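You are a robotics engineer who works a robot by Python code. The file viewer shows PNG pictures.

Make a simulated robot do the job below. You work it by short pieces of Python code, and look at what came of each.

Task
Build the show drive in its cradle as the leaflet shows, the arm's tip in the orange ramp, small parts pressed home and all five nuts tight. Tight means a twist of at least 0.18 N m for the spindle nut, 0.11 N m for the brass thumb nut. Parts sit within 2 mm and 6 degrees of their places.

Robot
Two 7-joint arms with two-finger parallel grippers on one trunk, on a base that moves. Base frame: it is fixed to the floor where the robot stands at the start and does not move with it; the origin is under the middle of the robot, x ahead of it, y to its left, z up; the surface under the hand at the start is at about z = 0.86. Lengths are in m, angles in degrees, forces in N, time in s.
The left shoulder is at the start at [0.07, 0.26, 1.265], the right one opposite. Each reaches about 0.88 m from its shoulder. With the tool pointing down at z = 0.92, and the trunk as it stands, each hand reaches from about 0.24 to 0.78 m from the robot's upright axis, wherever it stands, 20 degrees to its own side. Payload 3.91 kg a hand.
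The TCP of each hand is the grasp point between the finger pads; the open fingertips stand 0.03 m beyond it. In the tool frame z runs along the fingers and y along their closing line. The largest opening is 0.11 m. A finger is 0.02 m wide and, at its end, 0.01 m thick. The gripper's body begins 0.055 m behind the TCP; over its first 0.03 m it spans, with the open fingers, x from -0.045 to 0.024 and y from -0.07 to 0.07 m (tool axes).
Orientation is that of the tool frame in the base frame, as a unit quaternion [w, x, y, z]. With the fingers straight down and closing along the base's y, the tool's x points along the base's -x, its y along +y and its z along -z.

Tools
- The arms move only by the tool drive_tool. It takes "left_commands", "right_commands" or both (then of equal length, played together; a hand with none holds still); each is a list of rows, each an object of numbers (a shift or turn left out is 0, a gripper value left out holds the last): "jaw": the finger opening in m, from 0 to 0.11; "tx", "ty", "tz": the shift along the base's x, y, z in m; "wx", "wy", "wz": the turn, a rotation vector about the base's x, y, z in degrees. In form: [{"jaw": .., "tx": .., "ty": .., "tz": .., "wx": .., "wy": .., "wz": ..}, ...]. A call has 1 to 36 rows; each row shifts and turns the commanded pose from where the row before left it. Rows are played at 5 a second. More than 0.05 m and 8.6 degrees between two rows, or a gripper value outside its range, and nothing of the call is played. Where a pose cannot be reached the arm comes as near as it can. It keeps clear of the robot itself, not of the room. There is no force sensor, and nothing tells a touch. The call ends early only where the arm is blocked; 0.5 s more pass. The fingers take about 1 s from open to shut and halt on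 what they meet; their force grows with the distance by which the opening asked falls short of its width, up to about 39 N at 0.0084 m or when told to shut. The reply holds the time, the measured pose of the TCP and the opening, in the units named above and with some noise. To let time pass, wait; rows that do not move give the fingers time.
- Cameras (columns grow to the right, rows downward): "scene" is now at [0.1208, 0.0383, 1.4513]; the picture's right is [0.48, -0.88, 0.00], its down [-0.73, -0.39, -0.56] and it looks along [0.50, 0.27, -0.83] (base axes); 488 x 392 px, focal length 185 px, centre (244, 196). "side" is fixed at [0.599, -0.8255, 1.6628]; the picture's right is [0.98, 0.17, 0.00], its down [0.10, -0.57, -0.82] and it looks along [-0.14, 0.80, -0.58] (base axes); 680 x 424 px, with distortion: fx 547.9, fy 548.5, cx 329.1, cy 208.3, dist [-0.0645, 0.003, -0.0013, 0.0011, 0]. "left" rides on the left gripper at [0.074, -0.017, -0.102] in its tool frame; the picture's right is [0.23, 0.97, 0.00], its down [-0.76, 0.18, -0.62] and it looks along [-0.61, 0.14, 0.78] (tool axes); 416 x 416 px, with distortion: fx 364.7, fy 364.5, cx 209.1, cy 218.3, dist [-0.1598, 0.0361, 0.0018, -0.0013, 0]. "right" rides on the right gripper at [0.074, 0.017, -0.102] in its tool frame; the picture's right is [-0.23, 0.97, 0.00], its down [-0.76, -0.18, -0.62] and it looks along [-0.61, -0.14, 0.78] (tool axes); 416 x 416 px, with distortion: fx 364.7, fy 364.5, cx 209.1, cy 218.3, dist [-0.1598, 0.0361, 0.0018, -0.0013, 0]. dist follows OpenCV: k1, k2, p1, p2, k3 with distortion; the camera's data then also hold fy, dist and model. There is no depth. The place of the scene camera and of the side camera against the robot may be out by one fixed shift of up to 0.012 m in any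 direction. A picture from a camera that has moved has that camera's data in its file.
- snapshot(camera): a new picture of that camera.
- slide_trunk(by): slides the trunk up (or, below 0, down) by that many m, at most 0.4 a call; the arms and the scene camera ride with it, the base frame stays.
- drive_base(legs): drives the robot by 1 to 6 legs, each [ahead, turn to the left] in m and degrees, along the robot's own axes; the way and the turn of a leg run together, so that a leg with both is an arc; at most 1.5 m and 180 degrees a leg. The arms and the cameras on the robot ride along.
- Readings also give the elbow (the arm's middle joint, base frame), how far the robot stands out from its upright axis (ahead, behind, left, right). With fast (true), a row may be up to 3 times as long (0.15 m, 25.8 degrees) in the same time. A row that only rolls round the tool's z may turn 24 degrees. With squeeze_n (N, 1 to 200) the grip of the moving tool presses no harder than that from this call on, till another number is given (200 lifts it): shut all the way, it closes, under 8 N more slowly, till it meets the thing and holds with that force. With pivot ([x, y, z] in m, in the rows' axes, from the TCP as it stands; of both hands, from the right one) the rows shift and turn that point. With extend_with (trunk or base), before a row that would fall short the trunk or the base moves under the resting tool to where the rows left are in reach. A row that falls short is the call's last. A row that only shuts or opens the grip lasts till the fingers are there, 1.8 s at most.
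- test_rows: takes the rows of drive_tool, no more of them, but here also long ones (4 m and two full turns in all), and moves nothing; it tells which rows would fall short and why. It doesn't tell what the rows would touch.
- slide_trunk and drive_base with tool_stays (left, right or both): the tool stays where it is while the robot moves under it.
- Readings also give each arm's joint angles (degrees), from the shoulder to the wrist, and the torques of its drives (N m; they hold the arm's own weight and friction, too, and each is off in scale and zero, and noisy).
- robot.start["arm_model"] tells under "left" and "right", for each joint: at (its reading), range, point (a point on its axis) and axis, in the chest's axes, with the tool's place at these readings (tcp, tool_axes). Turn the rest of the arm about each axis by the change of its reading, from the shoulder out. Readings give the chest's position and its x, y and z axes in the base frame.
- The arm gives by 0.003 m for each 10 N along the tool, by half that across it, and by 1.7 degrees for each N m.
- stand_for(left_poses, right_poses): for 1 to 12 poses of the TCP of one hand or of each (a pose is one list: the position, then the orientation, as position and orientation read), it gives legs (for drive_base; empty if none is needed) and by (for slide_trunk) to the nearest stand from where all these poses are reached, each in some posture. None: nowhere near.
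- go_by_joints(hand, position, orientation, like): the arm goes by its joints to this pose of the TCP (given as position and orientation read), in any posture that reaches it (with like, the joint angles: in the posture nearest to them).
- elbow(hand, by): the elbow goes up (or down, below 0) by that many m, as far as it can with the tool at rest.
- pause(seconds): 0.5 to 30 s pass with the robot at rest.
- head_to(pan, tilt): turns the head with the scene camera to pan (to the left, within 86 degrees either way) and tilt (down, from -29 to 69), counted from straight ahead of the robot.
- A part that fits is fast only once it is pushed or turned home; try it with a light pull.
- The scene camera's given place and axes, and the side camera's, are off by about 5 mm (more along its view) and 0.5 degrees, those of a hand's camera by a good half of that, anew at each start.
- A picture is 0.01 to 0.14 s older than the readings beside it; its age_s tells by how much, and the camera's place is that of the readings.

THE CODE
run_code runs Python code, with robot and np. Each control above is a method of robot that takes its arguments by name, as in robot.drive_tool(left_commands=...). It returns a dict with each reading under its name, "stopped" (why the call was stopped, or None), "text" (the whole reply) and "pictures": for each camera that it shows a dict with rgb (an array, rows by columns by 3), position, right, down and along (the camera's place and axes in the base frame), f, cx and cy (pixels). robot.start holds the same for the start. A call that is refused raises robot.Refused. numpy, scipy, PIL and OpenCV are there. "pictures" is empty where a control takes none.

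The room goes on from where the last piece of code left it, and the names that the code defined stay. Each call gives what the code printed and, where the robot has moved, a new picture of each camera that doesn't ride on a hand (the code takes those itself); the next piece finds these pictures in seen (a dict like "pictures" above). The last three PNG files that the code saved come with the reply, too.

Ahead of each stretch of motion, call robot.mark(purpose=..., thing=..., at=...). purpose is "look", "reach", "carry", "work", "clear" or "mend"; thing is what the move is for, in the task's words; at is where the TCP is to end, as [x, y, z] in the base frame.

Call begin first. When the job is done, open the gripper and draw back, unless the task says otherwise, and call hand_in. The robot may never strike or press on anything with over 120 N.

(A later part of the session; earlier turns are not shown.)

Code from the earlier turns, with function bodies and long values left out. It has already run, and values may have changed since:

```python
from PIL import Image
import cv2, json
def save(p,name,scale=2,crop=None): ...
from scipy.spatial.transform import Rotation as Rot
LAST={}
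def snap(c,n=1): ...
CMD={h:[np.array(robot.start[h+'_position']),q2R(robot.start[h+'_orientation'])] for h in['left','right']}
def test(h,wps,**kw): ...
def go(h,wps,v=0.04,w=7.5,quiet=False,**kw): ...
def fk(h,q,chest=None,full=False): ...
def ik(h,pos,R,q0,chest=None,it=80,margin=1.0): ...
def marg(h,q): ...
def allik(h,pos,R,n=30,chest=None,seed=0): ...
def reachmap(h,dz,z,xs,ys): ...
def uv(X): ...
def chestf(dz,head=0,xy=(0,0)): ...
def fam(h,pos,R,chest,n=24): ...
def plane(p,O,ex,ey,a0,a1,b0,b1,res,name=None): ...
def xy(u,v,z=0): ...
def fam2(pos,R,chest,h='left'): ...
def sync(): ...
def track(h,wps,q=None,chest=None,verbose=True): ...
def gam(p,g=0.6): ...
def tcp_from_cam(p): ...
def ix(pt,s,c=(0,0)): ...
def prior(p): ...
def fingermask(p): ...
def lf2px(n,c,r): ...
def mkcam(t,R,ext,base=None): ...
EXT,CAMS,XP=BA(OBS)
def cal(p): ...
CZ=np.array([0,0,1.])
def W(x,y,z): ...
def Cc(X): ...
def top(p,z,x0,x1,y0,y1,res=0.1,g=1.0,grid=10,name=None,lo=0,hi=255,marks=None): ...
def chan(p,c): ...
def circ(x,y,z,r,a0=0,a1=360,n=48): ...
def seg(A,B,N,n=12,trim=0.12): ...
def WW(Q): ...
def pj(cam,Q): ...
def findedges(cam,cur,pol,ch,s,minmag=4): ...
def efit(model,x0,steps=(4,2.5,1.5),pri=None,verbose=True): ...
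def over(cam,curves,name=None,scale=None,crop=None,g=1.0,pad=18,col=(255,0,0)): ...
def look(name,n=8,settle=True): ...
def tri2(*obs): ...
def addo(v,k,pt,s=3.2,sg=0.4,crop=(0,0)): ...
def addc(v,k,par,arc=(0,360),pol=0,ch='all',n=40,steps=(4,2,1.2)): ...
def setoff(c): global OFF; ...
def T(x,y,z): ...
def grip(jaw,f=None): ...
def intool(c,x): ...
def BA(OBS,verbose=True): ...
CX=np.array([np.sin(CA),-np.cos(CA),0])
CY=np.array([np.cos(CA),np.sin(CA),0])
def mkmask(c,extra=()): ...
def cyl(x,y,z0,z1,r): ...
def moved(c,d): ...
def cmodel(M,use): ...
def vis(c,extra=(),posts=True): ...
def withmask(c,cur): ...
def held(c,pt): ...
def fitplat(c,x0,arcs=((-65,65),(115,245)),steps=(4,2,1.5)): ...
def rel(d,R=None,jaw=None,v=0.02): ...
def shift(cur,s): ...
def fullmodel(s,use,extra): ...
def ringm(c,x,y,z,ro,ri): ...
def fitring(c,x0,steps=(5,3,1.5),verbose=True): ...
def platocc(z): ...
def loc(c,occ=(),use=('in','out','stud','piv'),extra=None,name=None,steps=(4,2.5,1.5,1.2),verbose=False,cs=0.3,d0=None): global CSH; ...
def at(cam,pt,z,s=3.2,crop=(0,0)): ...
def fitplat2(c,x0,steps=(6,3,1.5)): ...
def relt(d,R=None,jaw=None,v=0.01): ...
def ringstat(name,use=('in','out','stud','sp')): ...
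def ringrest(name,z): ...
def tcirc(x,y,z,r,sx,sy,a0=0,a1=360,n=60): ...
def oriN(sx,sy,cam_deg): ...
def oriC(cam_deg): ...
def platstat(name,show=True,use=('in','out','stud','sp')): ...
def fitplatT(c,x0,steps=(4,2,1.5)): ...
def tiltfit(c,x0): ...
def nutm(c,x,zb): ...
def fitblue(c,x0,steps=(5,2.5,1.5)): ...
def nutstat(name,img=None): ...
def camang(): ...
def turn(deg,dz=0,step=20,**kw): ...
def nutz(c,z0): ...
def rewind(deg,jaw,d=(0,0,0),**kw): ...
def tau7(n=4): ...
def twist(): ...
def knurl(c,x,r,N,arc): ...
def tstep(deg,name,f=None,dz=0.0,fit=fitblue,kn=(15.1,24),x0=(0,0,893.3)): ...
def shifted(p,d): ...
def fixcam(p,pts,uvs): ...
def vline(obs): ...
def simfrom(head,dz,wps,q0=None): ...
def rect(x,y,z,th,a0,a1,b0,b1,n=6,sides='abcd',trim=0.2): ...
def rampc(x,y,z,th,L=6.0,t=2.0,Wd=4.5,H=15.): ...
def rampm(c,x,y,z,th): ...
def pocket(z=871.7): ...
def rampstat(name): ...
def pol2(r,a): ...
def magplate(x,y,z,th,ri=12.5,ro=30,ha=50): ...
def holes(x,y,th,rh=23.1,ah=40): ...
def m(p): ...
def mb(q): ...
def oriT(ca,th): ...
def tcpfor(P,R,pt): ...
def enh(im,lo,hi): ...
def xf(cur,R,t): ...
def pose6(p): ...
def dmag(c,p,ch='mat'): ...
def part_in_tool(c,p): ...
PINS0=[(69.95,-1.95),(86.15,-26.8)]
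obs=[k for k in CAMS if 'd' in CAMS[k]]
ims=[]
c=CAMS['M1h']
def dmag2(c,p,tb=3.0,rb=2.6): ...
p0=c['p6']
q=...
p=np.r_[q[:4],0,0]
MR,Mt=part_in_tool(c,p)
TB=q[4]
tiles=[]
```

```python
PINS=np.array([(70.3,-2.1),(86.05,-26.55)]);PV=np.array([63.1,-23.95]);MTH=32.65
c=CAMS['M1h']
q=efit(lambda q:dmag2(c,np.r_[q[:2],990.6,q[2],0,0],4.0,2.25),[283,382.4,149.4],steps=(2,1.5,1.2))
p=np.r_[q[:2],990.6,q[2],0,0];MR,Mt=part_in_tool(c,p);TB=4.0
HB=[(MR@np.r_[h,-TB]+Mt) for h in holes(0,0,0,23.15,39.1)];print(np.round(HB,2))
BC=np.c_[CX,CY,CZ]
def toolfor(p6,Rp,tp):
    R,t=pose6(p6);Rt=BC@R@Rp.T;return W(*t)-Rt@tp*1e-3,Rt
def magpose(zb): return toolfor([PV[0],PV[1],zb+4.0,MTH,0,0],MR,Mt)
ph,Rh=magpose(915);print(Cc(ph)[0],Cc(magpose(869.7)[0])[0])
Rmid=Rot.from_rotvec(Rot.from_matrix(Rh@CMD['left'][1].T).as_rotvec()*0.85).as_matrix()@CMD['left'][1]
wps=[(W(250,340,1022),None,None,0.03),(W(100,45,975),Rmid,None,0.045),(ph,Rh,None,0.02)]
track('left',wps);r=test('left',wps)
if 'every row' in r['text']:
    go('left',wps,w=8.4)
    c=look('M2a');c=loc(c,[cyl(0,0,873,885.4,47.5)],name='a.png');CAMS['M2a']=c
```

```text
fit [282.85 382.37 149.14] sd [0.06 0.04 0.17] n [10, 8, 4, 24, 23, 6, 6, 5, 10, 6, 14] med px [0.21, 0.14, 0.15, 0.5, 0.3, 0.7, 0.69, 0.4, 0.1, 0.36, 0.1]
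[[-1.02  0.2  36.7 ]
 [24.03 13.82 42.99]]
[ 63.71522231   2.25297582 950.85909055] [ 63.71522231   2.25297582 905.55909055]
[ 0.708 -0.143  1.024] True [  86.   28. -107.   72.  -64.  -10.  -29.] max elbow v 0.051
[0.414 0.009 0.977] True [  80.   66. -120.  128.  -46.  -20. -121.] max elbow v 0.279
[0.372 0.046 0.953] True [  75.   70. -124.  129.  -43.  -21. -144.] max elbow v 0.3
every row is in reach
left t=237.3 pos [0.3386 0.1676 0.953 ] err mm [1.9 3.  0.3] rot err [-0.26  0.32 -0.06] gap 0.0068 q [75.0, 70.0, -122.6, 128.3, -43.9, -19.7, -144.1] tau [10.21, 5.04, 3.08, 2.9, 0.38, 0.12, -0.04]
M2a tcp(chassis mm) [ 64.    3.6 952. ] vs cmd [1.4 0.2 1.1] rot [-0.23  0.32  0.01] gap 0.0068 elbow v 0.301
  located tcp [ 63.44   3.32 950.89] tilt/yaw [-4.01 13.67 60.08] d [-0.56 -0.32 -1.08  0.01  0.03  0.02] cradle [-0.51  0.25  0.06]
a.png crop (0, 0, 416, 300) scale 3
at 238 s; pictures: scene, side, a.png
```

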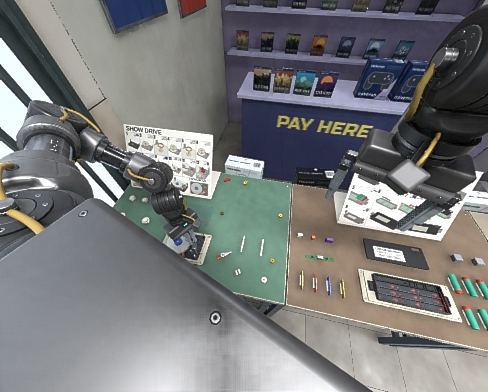

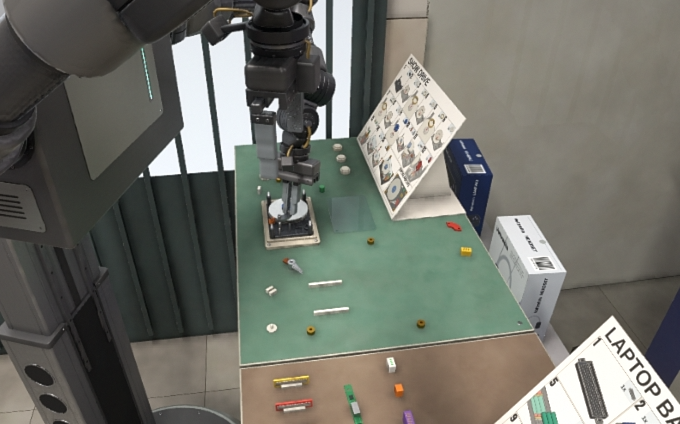

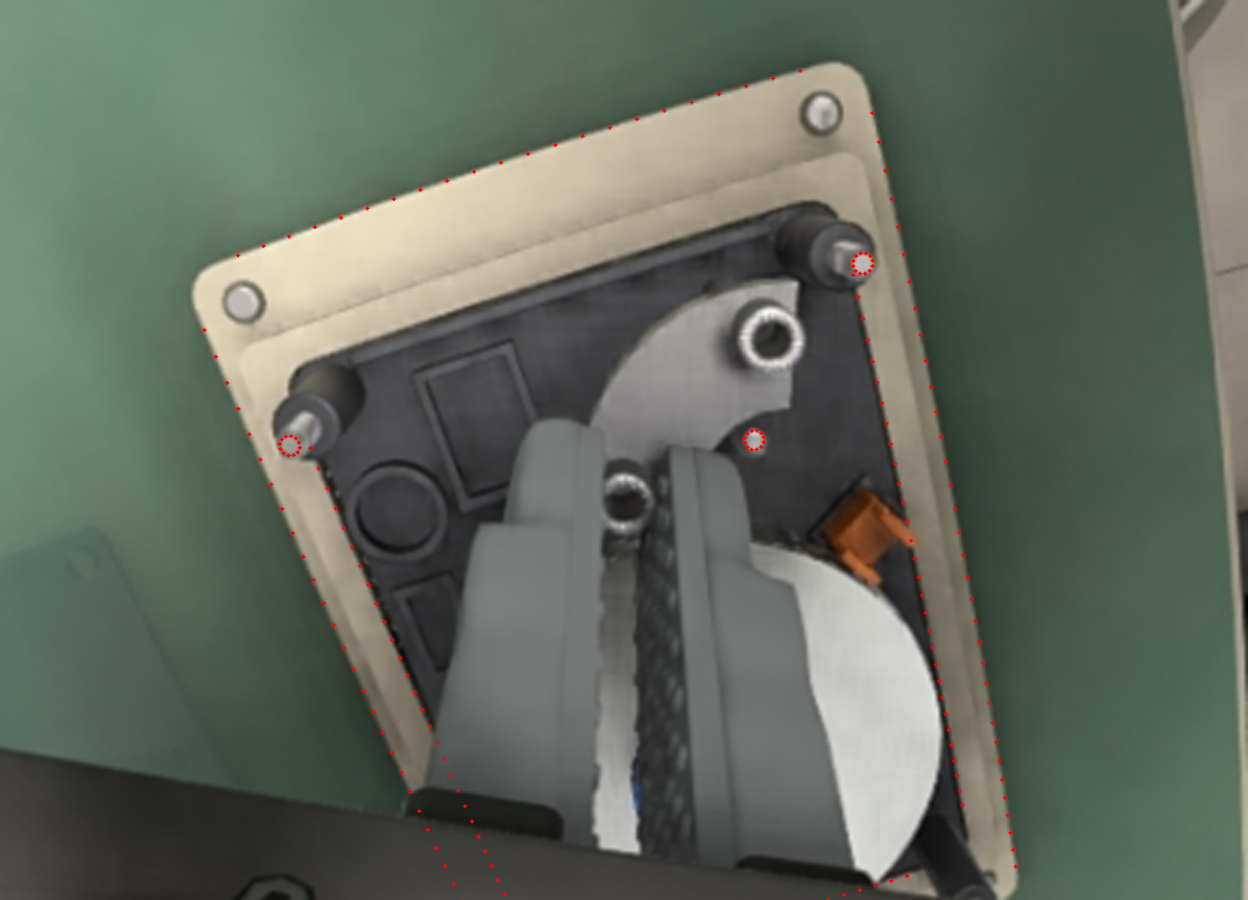

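```python
def heldpose(c,Rp,tp):
    t,R=c['tcp'];Rm=BC.T@R@Rp;e=Rot.from_matrix(Rm).as_euler('zxy',degrees=True);return np.r_[Cc(t+R@tp*1e-3)[0],e]
def magstat(c,png='a.png'):
    p=heldpose(c,MR,Mt);cc=dict(c);cc.pop('mask',None);R,t=pose6(p);hA,hB=holes(0,0,0,23.15,39.1)
    tB=R@np.r_[hB,8]+t;x=efit(lambda x:[(cc,circ(x[0],x[1],tB[2],2.55,n=24),1,'r'),(cc,circ(x[0],x[1],tB[2],4.05,n=24),-1,'r')],tB[:2],steps=(2,1.2),verbose=False)
    h=[held(c,b) for b in HB];print('  holes-pins',[(h[i][:2]-PINS[i]).round(2) for i in(0,1)],'z',[round(a[2],2) for a in h],'pose',p.round(2),'B ring slip',(x-tB[:2]).round(2),'tau',LAST['left_joint torques'])
    over(c,[e[1] for e in dmag2(c,p,4,2.25)]+[circ(x_,y_,891.2,1.0,n=12) for x_,y_ in PINS],png,pad=20);return h,p
def magocc(c): 
    R,t=pose6(heldpose(c,MR,Mt));return np.vstack([circ(0,0,z,r,-52,52,9)[0] for z in(-4,8) for r in(11,30)])@R.T+t
def correct(c,p_des,R_des):
    t,R=c['tcp'];return CMD['left'][0]+(p_des-t),R_des@R.T@CMD['left'][1]
h,p=magstat(c)
pd,Rd=correct(c,*magpose(893.5))
go('left',[(pd+[0,0,0.005],Rd,None,0.012),(pd,Rd,None,0.005)])
c=look('M2b');c=loc(c,[cyl(0,0,873,885.4,47.5),magocc(c)],name='b.png');CAMS['M2b']=c;h,p=magstat(c)
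```

```text
holes-pins [array([-0.16,  0.95]), array([-0.14,  0.83])] z [np.float64(915.07), np.float64(915.27)] pose [ 62.9  -23.11 919.21  32.68  -0.4   -0.1 ] B ring slip [-0.16  0.04] tau [10.02, 4.79, 3.32, 2.78, 0.36, 0.22, -0.03]
a.png crop (178, 72, 287, 194) scale 8.197
left t=238.9 pos [0.3368 0.1651 0.9312] err mm [1.  1.1 0.1] rot err [-0.03  0.29 -0.07] gap 0.0068 q [71.3, 68.1, -122.7, 125.3, -40.2, -21.2, -146.4] tau [10.01, 5.66, 2.94, 2.91, 0.47, 0.09, -0.08]
M2b tcp(chassis mm) [ 63.4   2.7 929.7] vs cmd [1.3 1.1 0.4] rot [-0.05  0.27 -0.09] gap 0.0068 elbow v 0.295
  located tcp [ 64.15   2.2  929.26] tilt/yaw [-4.23 13.17 60.03] d [ 0.79 -0.51 -0.43 -0.07 -0.01  0.16] cradle [-0.55  0.23  0.1 ]
b.png crop (0, 0, 416, 300) scale 3
  holes-pins [array([0.45, 0.16]), array([0.47, 0.04])] z [np.float64(893.38), np.float64(893.31)] pose [ 63.52 -23.93 897.35  32.69   0.12   0.07] B ring slip [-0.18 -0.03] tau [10.85, 6.15, 2.99, 2.93, 0.38, 0.19, -0.08]
a.png crop (178, 72, 287, 194) scale 8.197
at 239 s; pictures: scene, side, b.png, a.png
```

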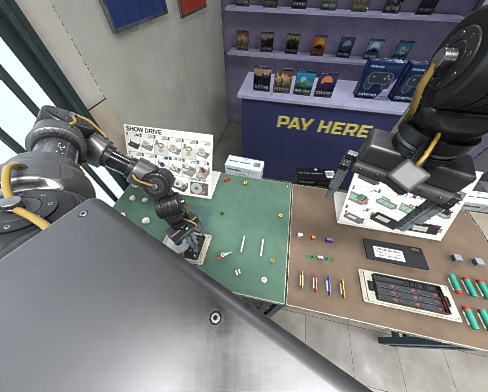

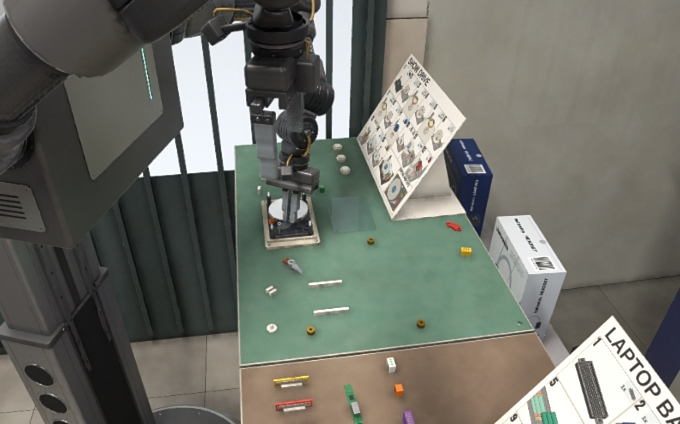

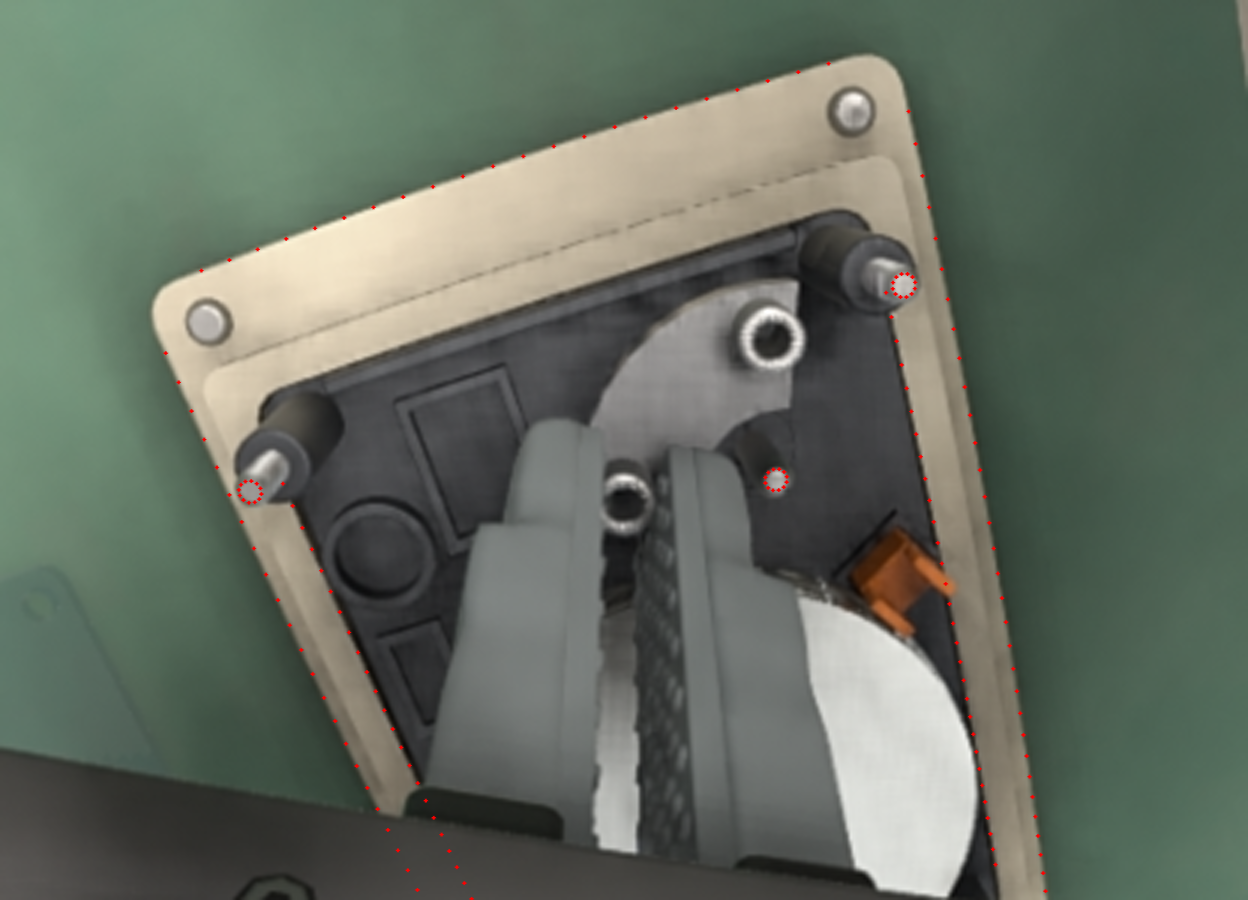

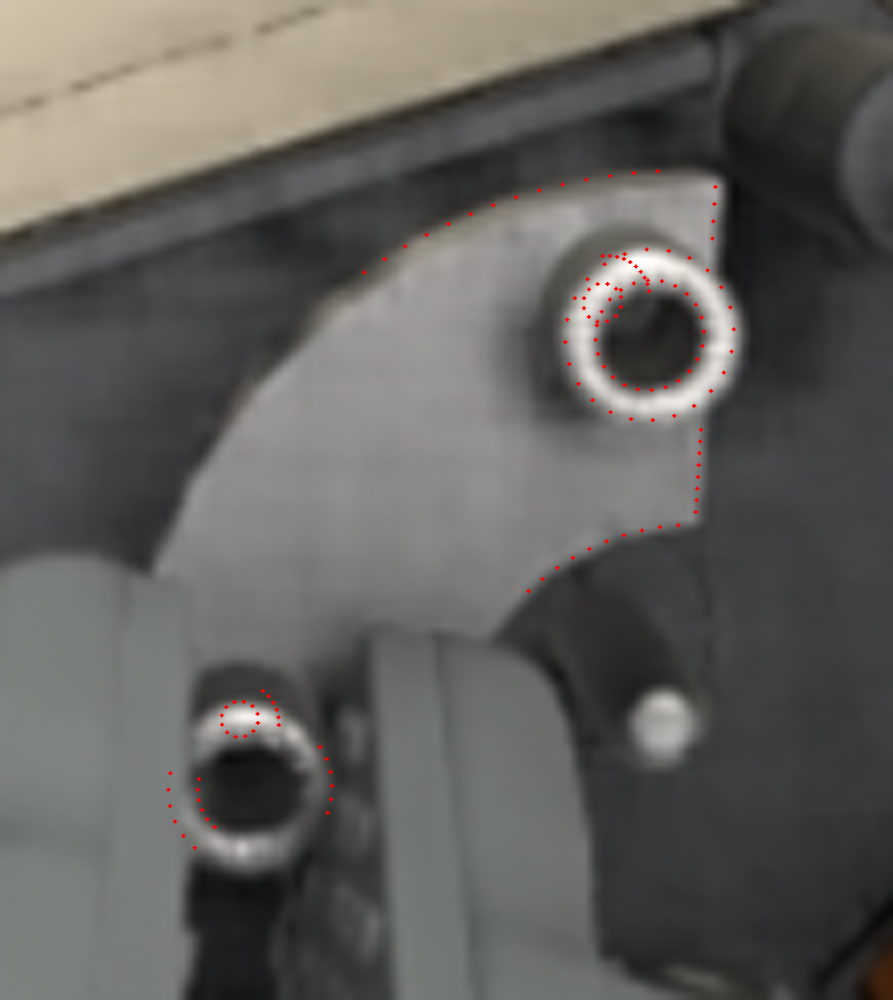

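```python
go('left',[rel((-0.3,-0.1,-9),v=0.003)])
c=look('M2c');c=loc(c,[cyl(0,0,873,885.4,47.5),magocc(c)]);CAMS['M2c']=c;h,p=magstat(c)
```

```text
left t=240.5 pos [0.3372 0.1639 0.9224] err mm [ 1.6 -0.3  0.3] rot err [-0.12  0.23  0.02] gap 0.0068 q [69.7, 67.5, -122.8, 124.0, -38.6, -21.5, -147.6] tau [9.57, 5.59, 2.79, 3.38, 0.51, 0.31, -0.1]
M2c tcp(chassis mm) [ 63.8   2.2 920.8] vs cmd [1.  0.3 0.4] rot [-0.14  0.21 -0.04] gap 0.0068 elbow v 0.292
  located tcp [ 63.36   1.77 919.85] tilt/yaw [-4.26 13.17 60.05] d [-0.39 -0.39 -0.9   0.01  0.02  0.14] cradle [-0.8   0.26  0.09]
  holes-pins [array([-0.33, -0.25]), array([-0.3 , -0.37])] z [np.float64(883.98), np.float64(883.91)] pose [ 62.75 -24.36 887.93  32.71   0.14   0.05] B ring slip [-0.18 -0.02] tau [9.86, 6.07, 2.83, 3.25, 0.37, 0.4, -0.1]
a.png crop (178, 72, 287, 194) scale 8.197
at 241 s; pictures: scene, side, a.png
```

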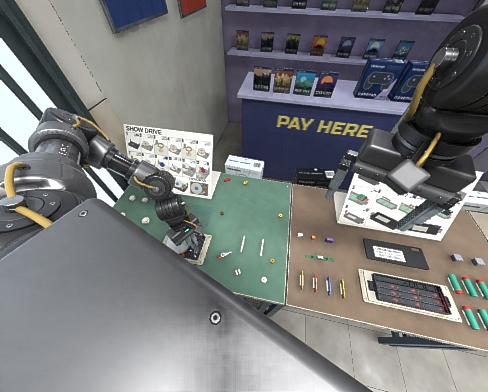

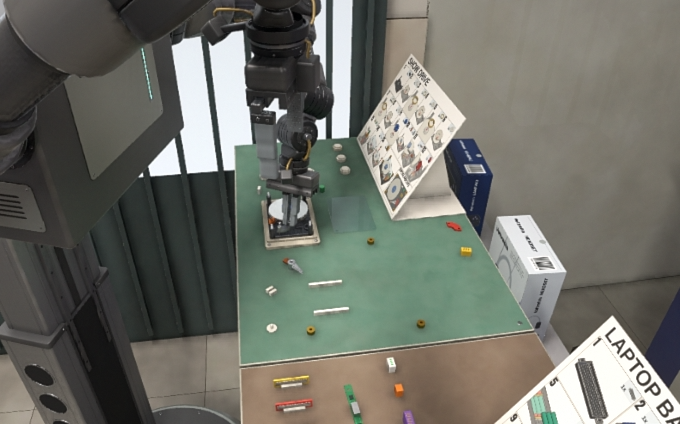

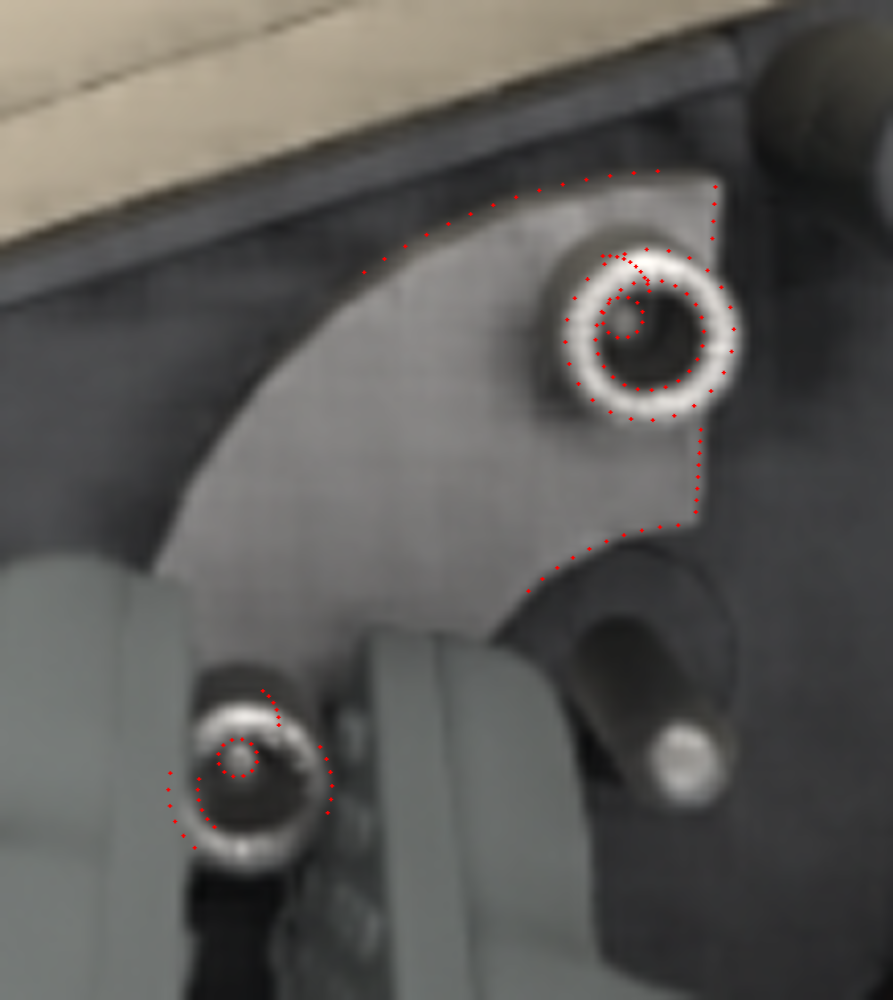

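```python
robot.mark(purpose="work",thing="lower magnet",at=list(map(float,magpose(869.7)[0])))
go('left',[rel((0.5,0.3,-13),v=0.005),rel((0.5,0.3,-17.3),v=0.0025)])
c=look('M2d');c=loc(c,[cyl(0,0,873,885.4,47.5),magocc(c)],name='b.png');CAMS['M2d']=c;h,p=magstat(c)
```

```text
left t=242.4 pos [0.3367 0.1653 0.9077] err mm [0.7 1.5 2.9] rot err [0.04 0.22 0.01] gap 0.0068 q [68.9, 65.8, -124.8, 121.5, -35.5, -21.3, -149.0] tau [8.85, 5.43, 2.54, 1.27, 0.64, 0.01, -0.1]
M2d tcp(chassis mm) [ 64.1   2.9 906.1] vs cmd [1.4 0.6 3. ] rot [-0.13  0.23 -0.  ] gap 0.0068 elbow v 0.285
  located tcp [ 63.4    2.31 905.09] tilt/yaw [-4.3  13.16 60.  ] d [-0.65 -0.63 -0.97 -0.02 -0.03  0.06] cradle [-0.82  0.22  0.09]
b.png crop (0, 0, 416, 300) scale 3
  holes-pins [array([-0.28,  0.3 ]), array([-0.27,  0.17])] z [np.float64(869.21), np.float64(869.14)] pose [ 62.78 -23.8  873.15  32.67   0.17   0.03] B ring slip [-0.08 -0.07] tau [8.31, 4.51, 2.23, 0.75, 0.9, -0.09, -0.16]
a.png crop (178, 72, 287, 197) scale 8.0
at 243 s; pictures: scene, side, b.png, a.png
```

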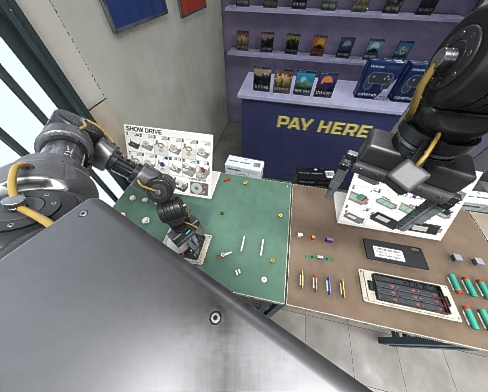

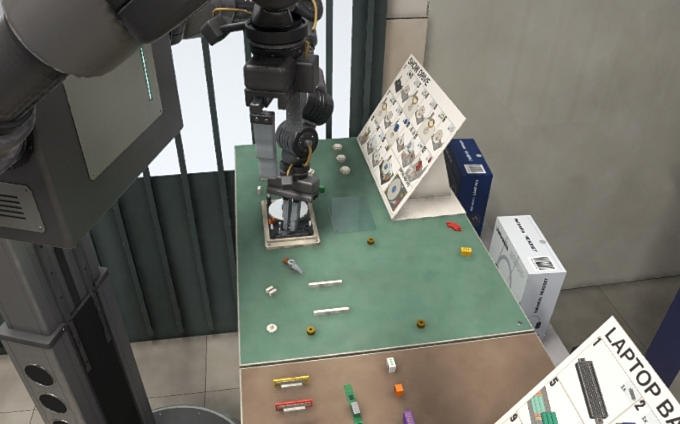

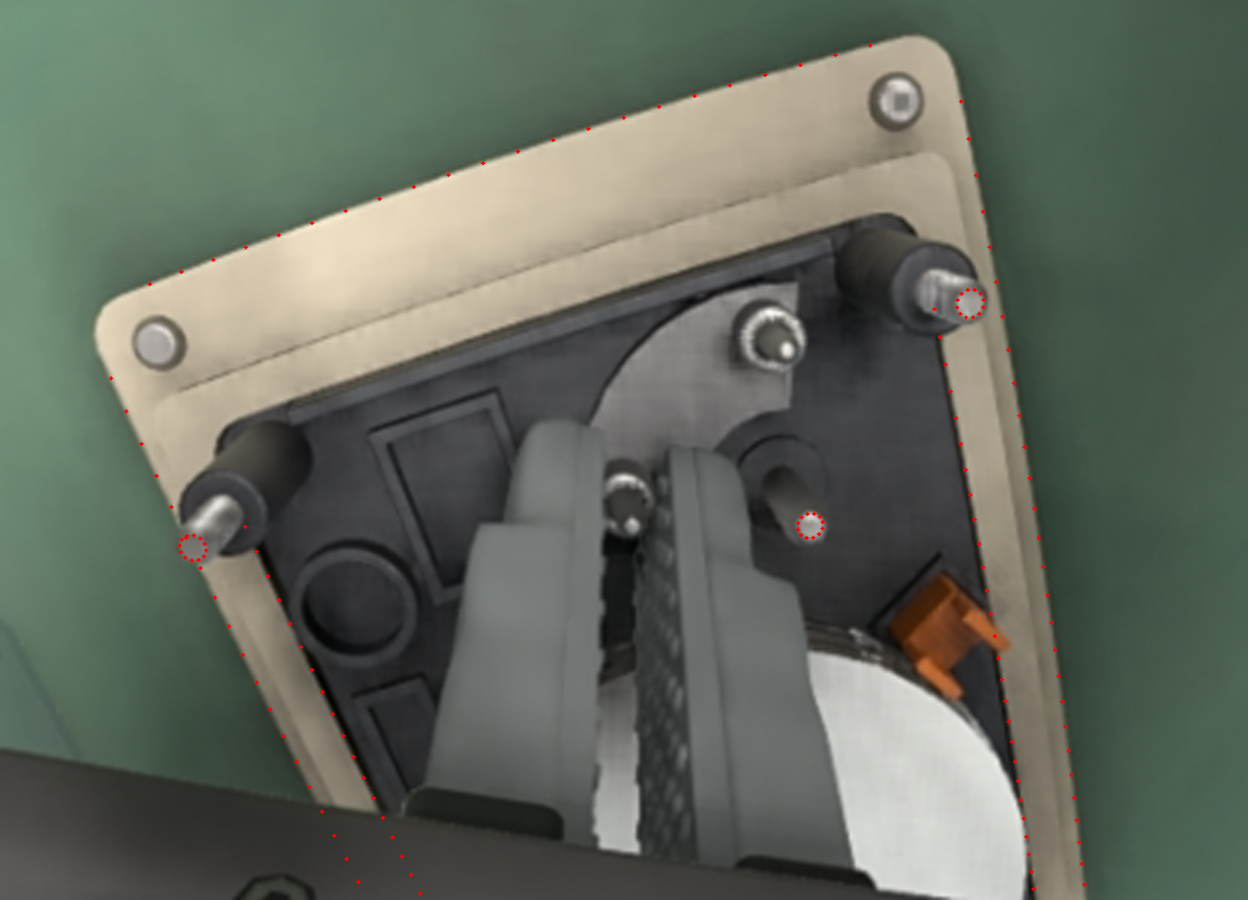

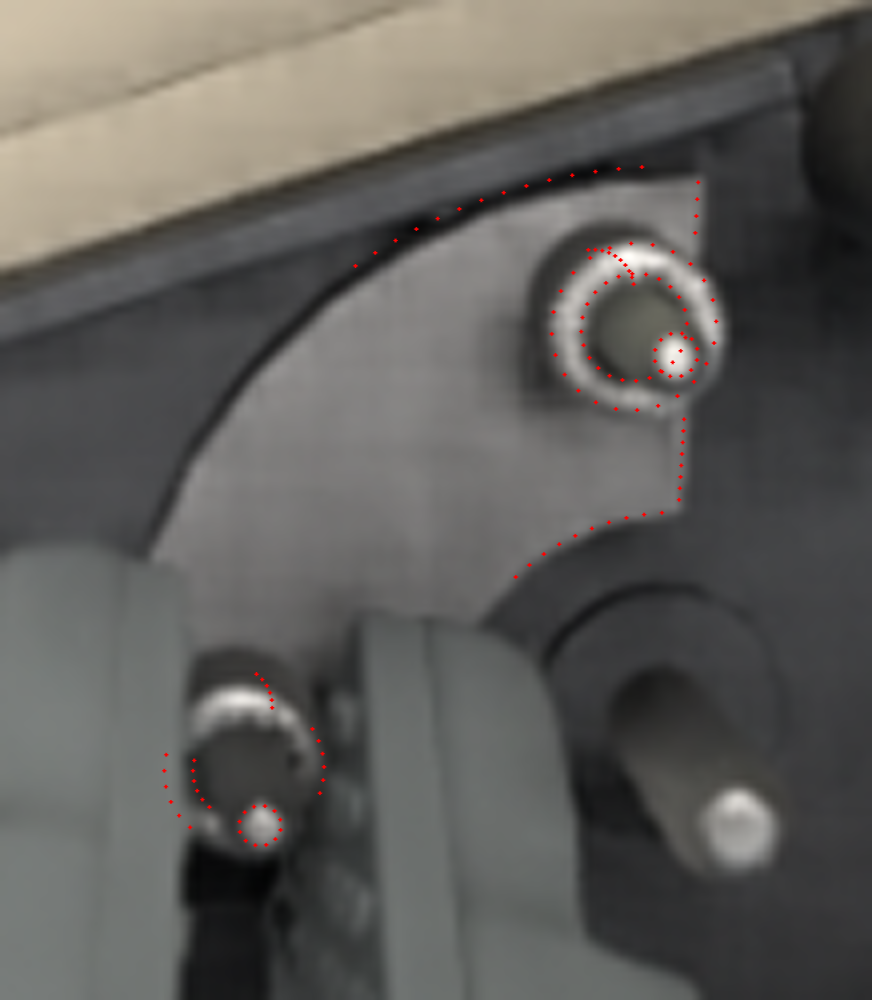

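```python
def pixof(c,ref,P,r,pol=-1):
    cc=dict(c)
    for k in('mask','mask2'): cc.pop(k,None)
    for k in('position','right','down','along','tcp'): cc[k]=ref[k]
    return efit(lambda p:[(cc,circ(p[0],p[1],P[2],p[2],n=16),pol,'g')],[P[0],P[1],r],steps=(3,1.5),verbose=False)
def flow(c,ref,P,half=9):
    u=np.round(pj(ref,np.array([P],float))[0]).astype(int);s=8
    A=chan(ref,'g')[u[1]-half:u[1]+half+1,u[0]-half:u[0]+half+1];B=chan(c,'g')[u[1]-half-s:u[1]+half+s+1,u[0]-half-s:u[0]+half+s+1]
    A=cv2.resize(A,None,fx=4,fy=4,interpolation=cv2.INTER_CUBIC);B=cv2.resize(B,None,fx=4,fy=4,interpolation=cv2.INTER_CUBIC)
    m=cv2.matchTemplate(B,A,cv2.TM_CCOEFF_NORMED);k=np.unravel_index(m.argmax(),m.shape);return (k[1]/4-s,k[0]/4-s),round(float(m.max()),2)
go('left',[rel((0,0,4.6),v=0.0025)])
c=look('M2e');ref=CAMS['M2d']
for nm,P in [('pivot top',(63.1,-24,891)),('stud near',(89,-44,906)),('stud far',(89,44,906)),('ramp',(35,-42,880)),('cradle screw near',(113,-55,865)),('cradle screw far',(113,55,865)),('boss B',(86,-26.5,881))]:
    try: print(nm,flow(c,ref,P),'expected for 1 mm slide',(pj(ref,np.array([P])-[0,0,1.0])-pj(ref,np.array([P],float)))[0].round(2))
    except Exception as e: print(nm,e)
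Image.fromarray(np.hstack([cv2.resize(k['rgb'][20:240,200:340],None,fx=4,fy=4,interpolation=cv2.INTER_CUBIC) for k in(ref,c)])).save('a.png')
```

```text
left t=243.8 pos [0.3366 0.1642 0.9096] err mm [0.6 0.4 0.2] rot err [-0.03  0.29 -0.07] gap 0.0068 q [69.1, 66.1, -124.7, 122.0, -35.8, -21.5, -148.8] tau [9.9, 6.23, 2.79, 3.19, 0.53, 0.39, -0.1]
M2e tcp(chassis mm) [ 63.5   2.  907.6] vs cmd [ 0.3  0.9 -0. ] rot [-0.07  0.21  0.07] gap 0.0068 elbow v 0.283
pivot top ((np.float64(-2.25), np.float64(-1.25)), 0.98) expected for 1 mm slide [-0.55 -0.81]
stud near ((np.float64(-3.25), np.float64(0.0)), 0.94) expected for 1 mm slide [-1.04 -0.38]
stud far ((np.float64(0.25), np.float64(-1.25)), 0.97) expected for 1 mm slide [ 0.86 -0.96]
ramp ((np.float64(-2.5), np.float64(-1.25)), 0.96) expected for 1 mm slide [-0.72 -0.91]
cradle screw near ((np.float64(-2.5), np.float64(0.75)), 0.95) expected for 1 mm slide [-0.7   0.17]
cradle screw far ((np.float64(0.25), np.float64(-0.25)), 0.99) expected for 1 mm slide [ 0.8  -0.33]
boss B ((np.float64(-0.5), np.float64(0.0)), 0.78) expected for 1 mm slide [-0.47 -0.39]
at 244 s; pictures: scene, side, a.png
```

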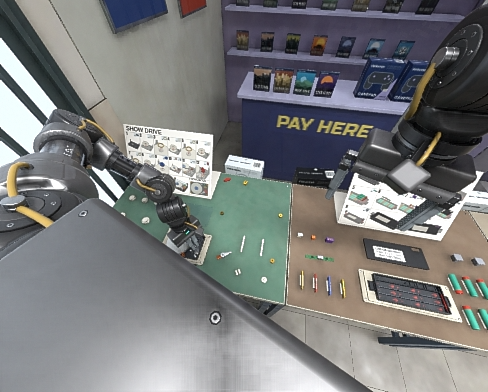

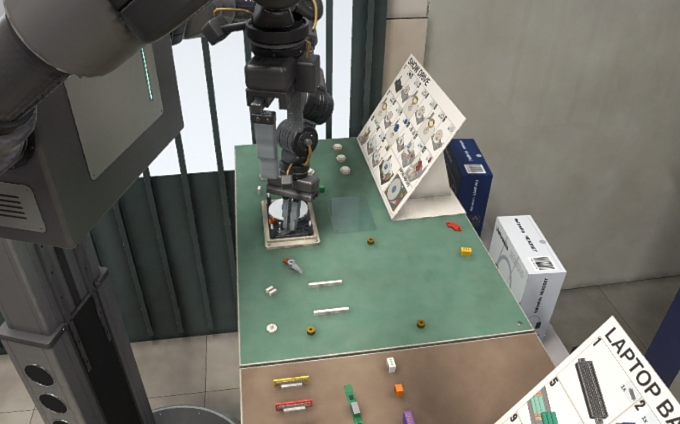

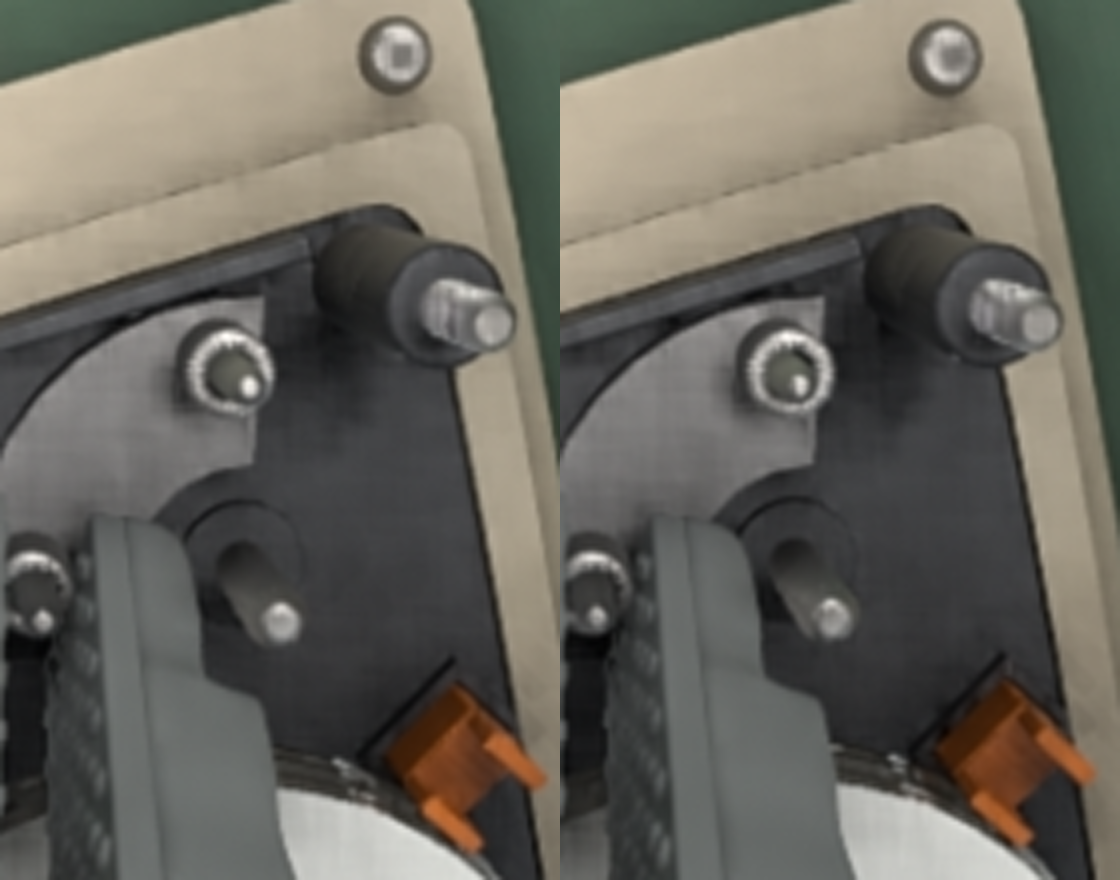

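```python
go('left',[rel((0,0,4),v=0.004),rel((0,0,-1.5),v=0.004),rel((0,0,-8.7),v=0.0025)],squeeze_n=30)
c=look('M2f');c=loc(c,[cyl(0,0,873,885.4,47.5),magocc(c)]);CAMS['M2f']=c;h,p=magstat(c,'b.png')
go('left',[rel((0,0,8.7),v=0.003)])
c=look('M2g');ref=CAMS['M2f']
def pulltest(c,ref):
    for nm,P in [('pivot top',(63.1,-24,891)),('stud near',(89,-44,906)),('stud far',(89,44,906)),('ramp',(35,-42,880)),('cradle screw near',(113,-55,865)),('cradle screw far',(113,55,865))]:
        try: f=flow(c,ref,P);print(nm,np.array(f[0]),f[1],'per mm slide',(pj(ref,np.array([P])-[0,0,1.0])-pj(ref,np.array([P],float)))[0].round(2))
        except Exception as e: print(nm,'-')
pulltest(c,ref)
Image.fromarray(np.hstack([cv2.resize(k['rgb'][20:240,200:340],None,fx=4,fy=4,interpolation=cv2.INTER_CUBIC) for k in(ref,c)])).save('a.png')
```

```text
left t=245.6 pos [0.3367 0.1637 0.9078] err mm [ 0.7 -0.1  7.1] rot err [ 0.02 -0.1   0.14] gap 0.0071 q [68.5, 65.9, -124.5, 121.5, -35.4, -21.5, -149.2] tau [5.33, 3.57, 0.75, 0.85, 0.7, 0.12, -0.11]
M2f tcp(chassis mm) [ 63.9   2.2 905.5] vs cmd [0.7 0.6 6.5] rot [-0.05 -0.05  0.04] gap 0.0071 elbow v 0.289
Traceback (most recent call last):
  File "code47", line 5, in loc
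    vis(c,occ);sg=np.array([1.5,1.5,1.5,0.08,0.08,0.12]);d0=DM if d0 is None else np.array(d0,float)
    ~~~^^^^^^^
  File "code36", line 36, in vis
    mkmask(c,extra);c2_=dict(c);mkmask(c2_,list(extra)+postocc+[cyl(x,y,897,908,2.5) for x,y in POSTS]);c['mask2']=c2_['mask']
    ~~~~~~^^^^^^^^^
  File "code36", line 5, in mkmask
    m=np.ones((416,416),np.uint8)*255;tcam=mkcam(np.zeros(3),np.eye(3),EXT);g=c['gap']/2
                                           ~~~~~^^^^^^^^^^^^^^^^^^^^^^^^^^^
  File "code23", line 40, in mkcam
    p=dict(base if base is not None else P['left']); p['position']=t+R@(CAMN[0]+ext[:3])
                                         ~^^^^^^^^
TypeError: tuple indices must be integers or slices, not str
at 246 s; pictures: scene, side
```

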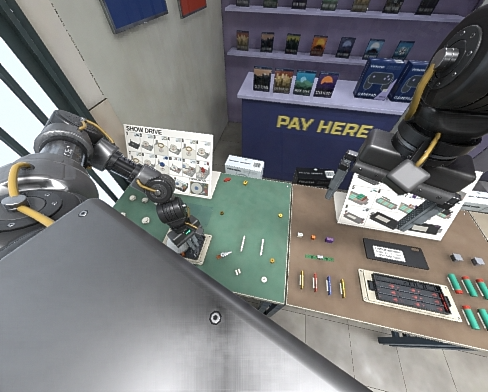

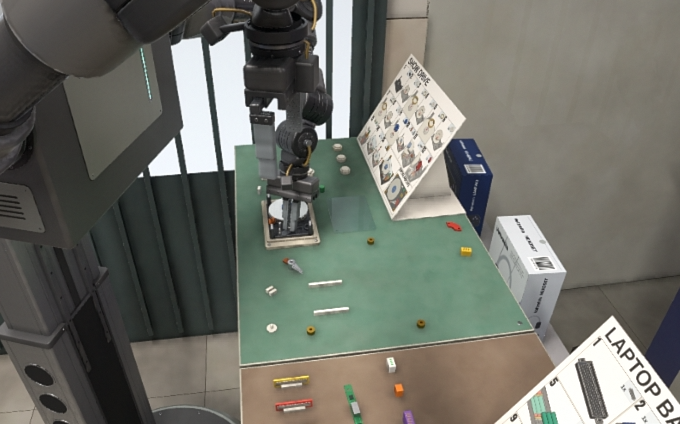

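```python
P=robot.start['pictures']
c=CAMS['M2f'];c=loc(c,[cyl(0,0,873,885.4,47.5),magocc(c)]);CAMS['M2f']=c;h,p=magstat(c,'b.png')
go('left',[rel((0,0,8.7),v=0.003)])
c=look('M2g');ref=CAMS['M2f']
def pulltest(c,ref):
    for nm,Q in [('pivot top',(63.1,-24,891)),('stud near',(89,-44,906)),('stud far',(89,44,906)),('ramp',(35,-42,880)),('cradle screw near',(113,-55,865)),('cradle screw far',(113,55,865))]:
        try: f=flow(c,ref,Q);print(nm,np.array(f[0]),f[1],'per mm slide',(pj(ref,np.array([Q])-[0,0,1.0])-pj(ref,np.array([Q],float)))[0].round(2))
        except Exception as e: print(nm,'-')
pulltest(c,ref)
Image.fromarray(np.hstack([cv2.resize(k['rgb'][20:240,200:340],None,fx=4,fy=4,interpolation=cv2.INTER_CUBIC) for k in(ref,c)])).save('a.png')
```

```text
located tcp [ 63.41   1.66 904.94] tilt/yaw [-4.46 13.01 60.01] d [-0.45 -0.53 -0.54 -0.04  0.03  0.06] cradle [-0.87  0.28  0.05]
  holes-pins [array([-0.25, -0.2 ]), array([-0.22, -0.32])] z [np.float64(869.05), np.float64(868.89)] pose [ 62.82 -24.32 872.91  32.72   0.39   0.01] B ring slip [-0.18 -0.21] tau [6.03, 4.08, 0.77, 0.95, 0.5, 0.22, -0.13]
b.png crop (178, 72, 287, 197) scale 8.0
left t=247.0 pos [0.3363 0.1639 0.9087] err mm [ 0.3  0.1 -0.7] rot err [0.05 0.22 0.1 ] gap 0.0071 q [68.7, 66.2, -124.3, 122.1, -35.9, -21.8, -148.8] tau [10.4, 6.35, 2.55, 3.9, 0.28, 0.66, -0.09]
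M2g tcp(chassis mm) [ 63.9   1.9 907.1] vs cmd [ 0.4  0.4 -0.6] rot [0.   0.21 0.06] gap 0.007 elbow v 0.283
pivot top [-1.  -1.5] 0.98 per mm slide [-0.53 -0.82]
stud near [-1.5 -0.5] 0.94 per mm slide [-1.02 -0.39]
stud far [ 1.75 -1.5 ] 0.96 per mm slide [ 0.89 -0.96]
ramp [-1.25 -1.75] 0.97 per mm slide [-0.71 -0.92]
cradle screw near [-1.25  0.25] 0.95 per mm slide [-0.69  0.17]
cradle screw far [ 1.25 -0.5 ] 0.99 per mm slide [ 0.81 -0.33]
at 248 s; pictures: scene, side, b.png, a.png
```

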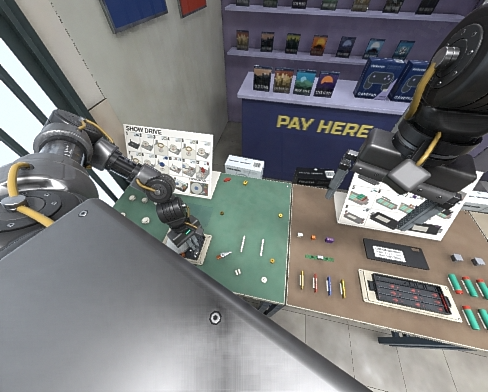

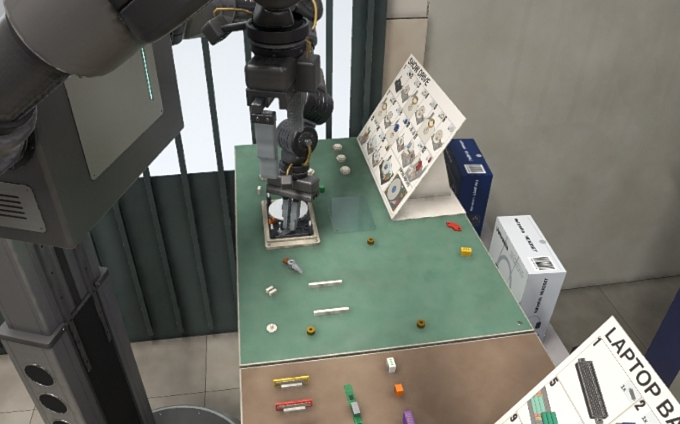

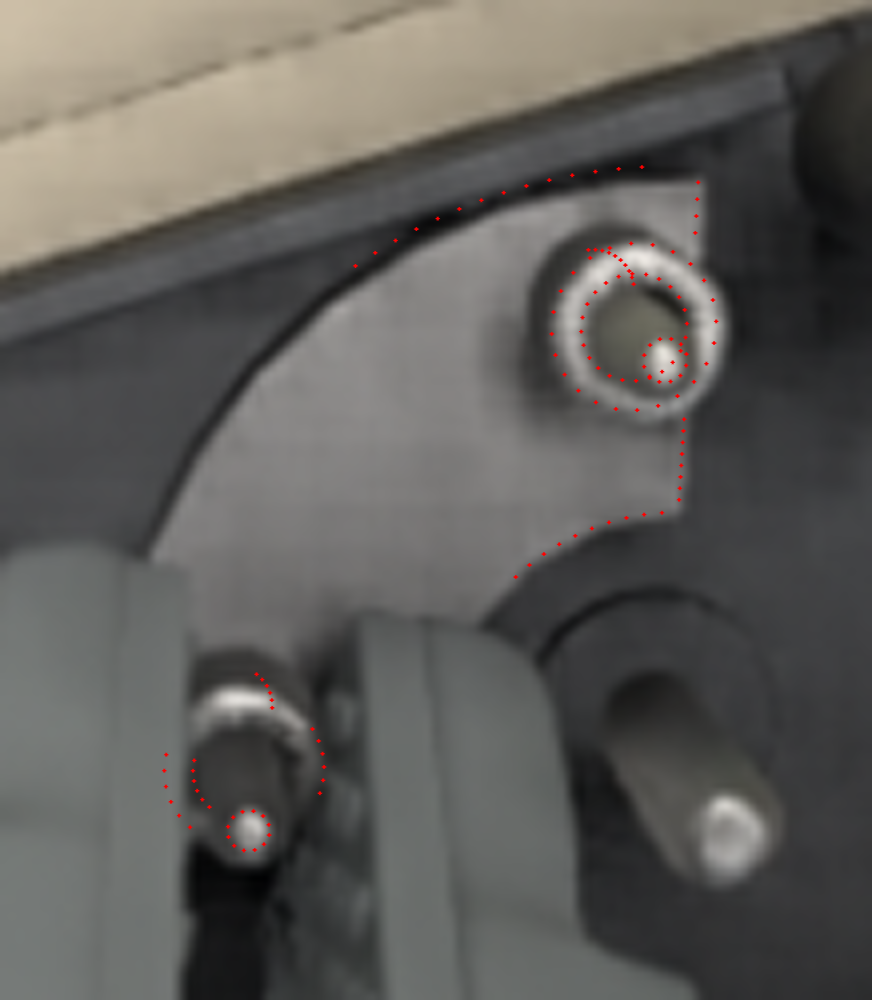

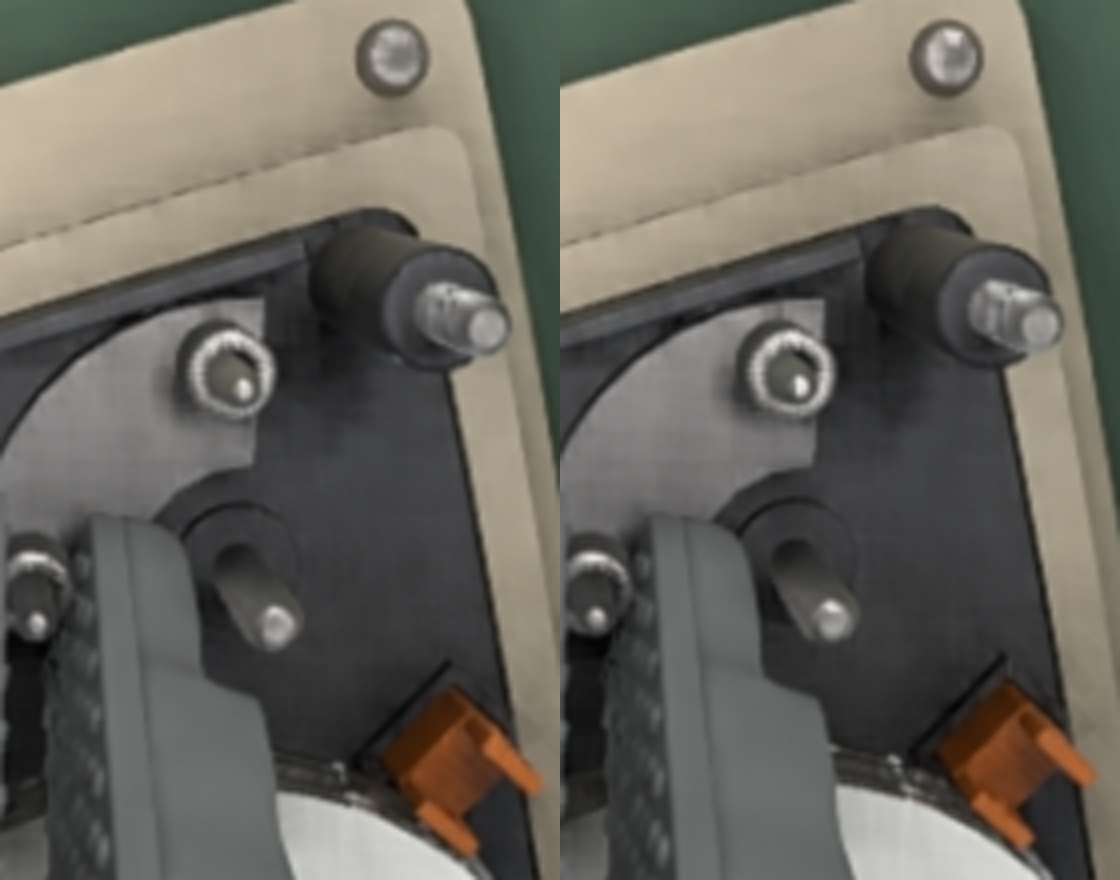

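```python
ks=[]
for k,cc in CAMS.items():
    u=pj(cc,np.array([[187,-5,865.],[215,13,865],[170,-18,865]]))
    if (u>5).all() and (u[:,0]<410).all() and (u[:,1]<270).all(): ks.append(k);print(k,Cc(cc['position'])[0].round(0),u[0].round(0))
tiles=[]
for k in ks[:6]:
    cc=CAMS[k];u=pj(cc,np.array([[192,-3,865.]]))[0].astype(int);x0=int(np.clip(u[0]-55,0,306));y0=int(np.clip(u[1]-55,0,306))
    tiles.append(cv2.resize(gam(cc,0.8)[y0:y0+110,x0:x0+110],None,fx=5,fy=5,interpolation=cv2.INTER_CUBIC))
while len(tiles)<6: tiles.append(np.zeros((550,550,3),np.uint8))
Image.fromarray(np.vstack([np.hstack(tiles[:3]),np.hstack(tiles[3:6])])).save('a.png')
Sn=snap('side',16);save(Sn,'b.png',20,crop=(275,248,315,282))
save(np.ascontiguousarray(CAMS['LA']['rgb'][::-1,::-1]),'c.png',7,crop=(235,160,400,400))
```

```text
G3a [ 186.  207. 1018.] [ 53. 249.]
at 248 s; pictures: a.png, b.png, c.png
```

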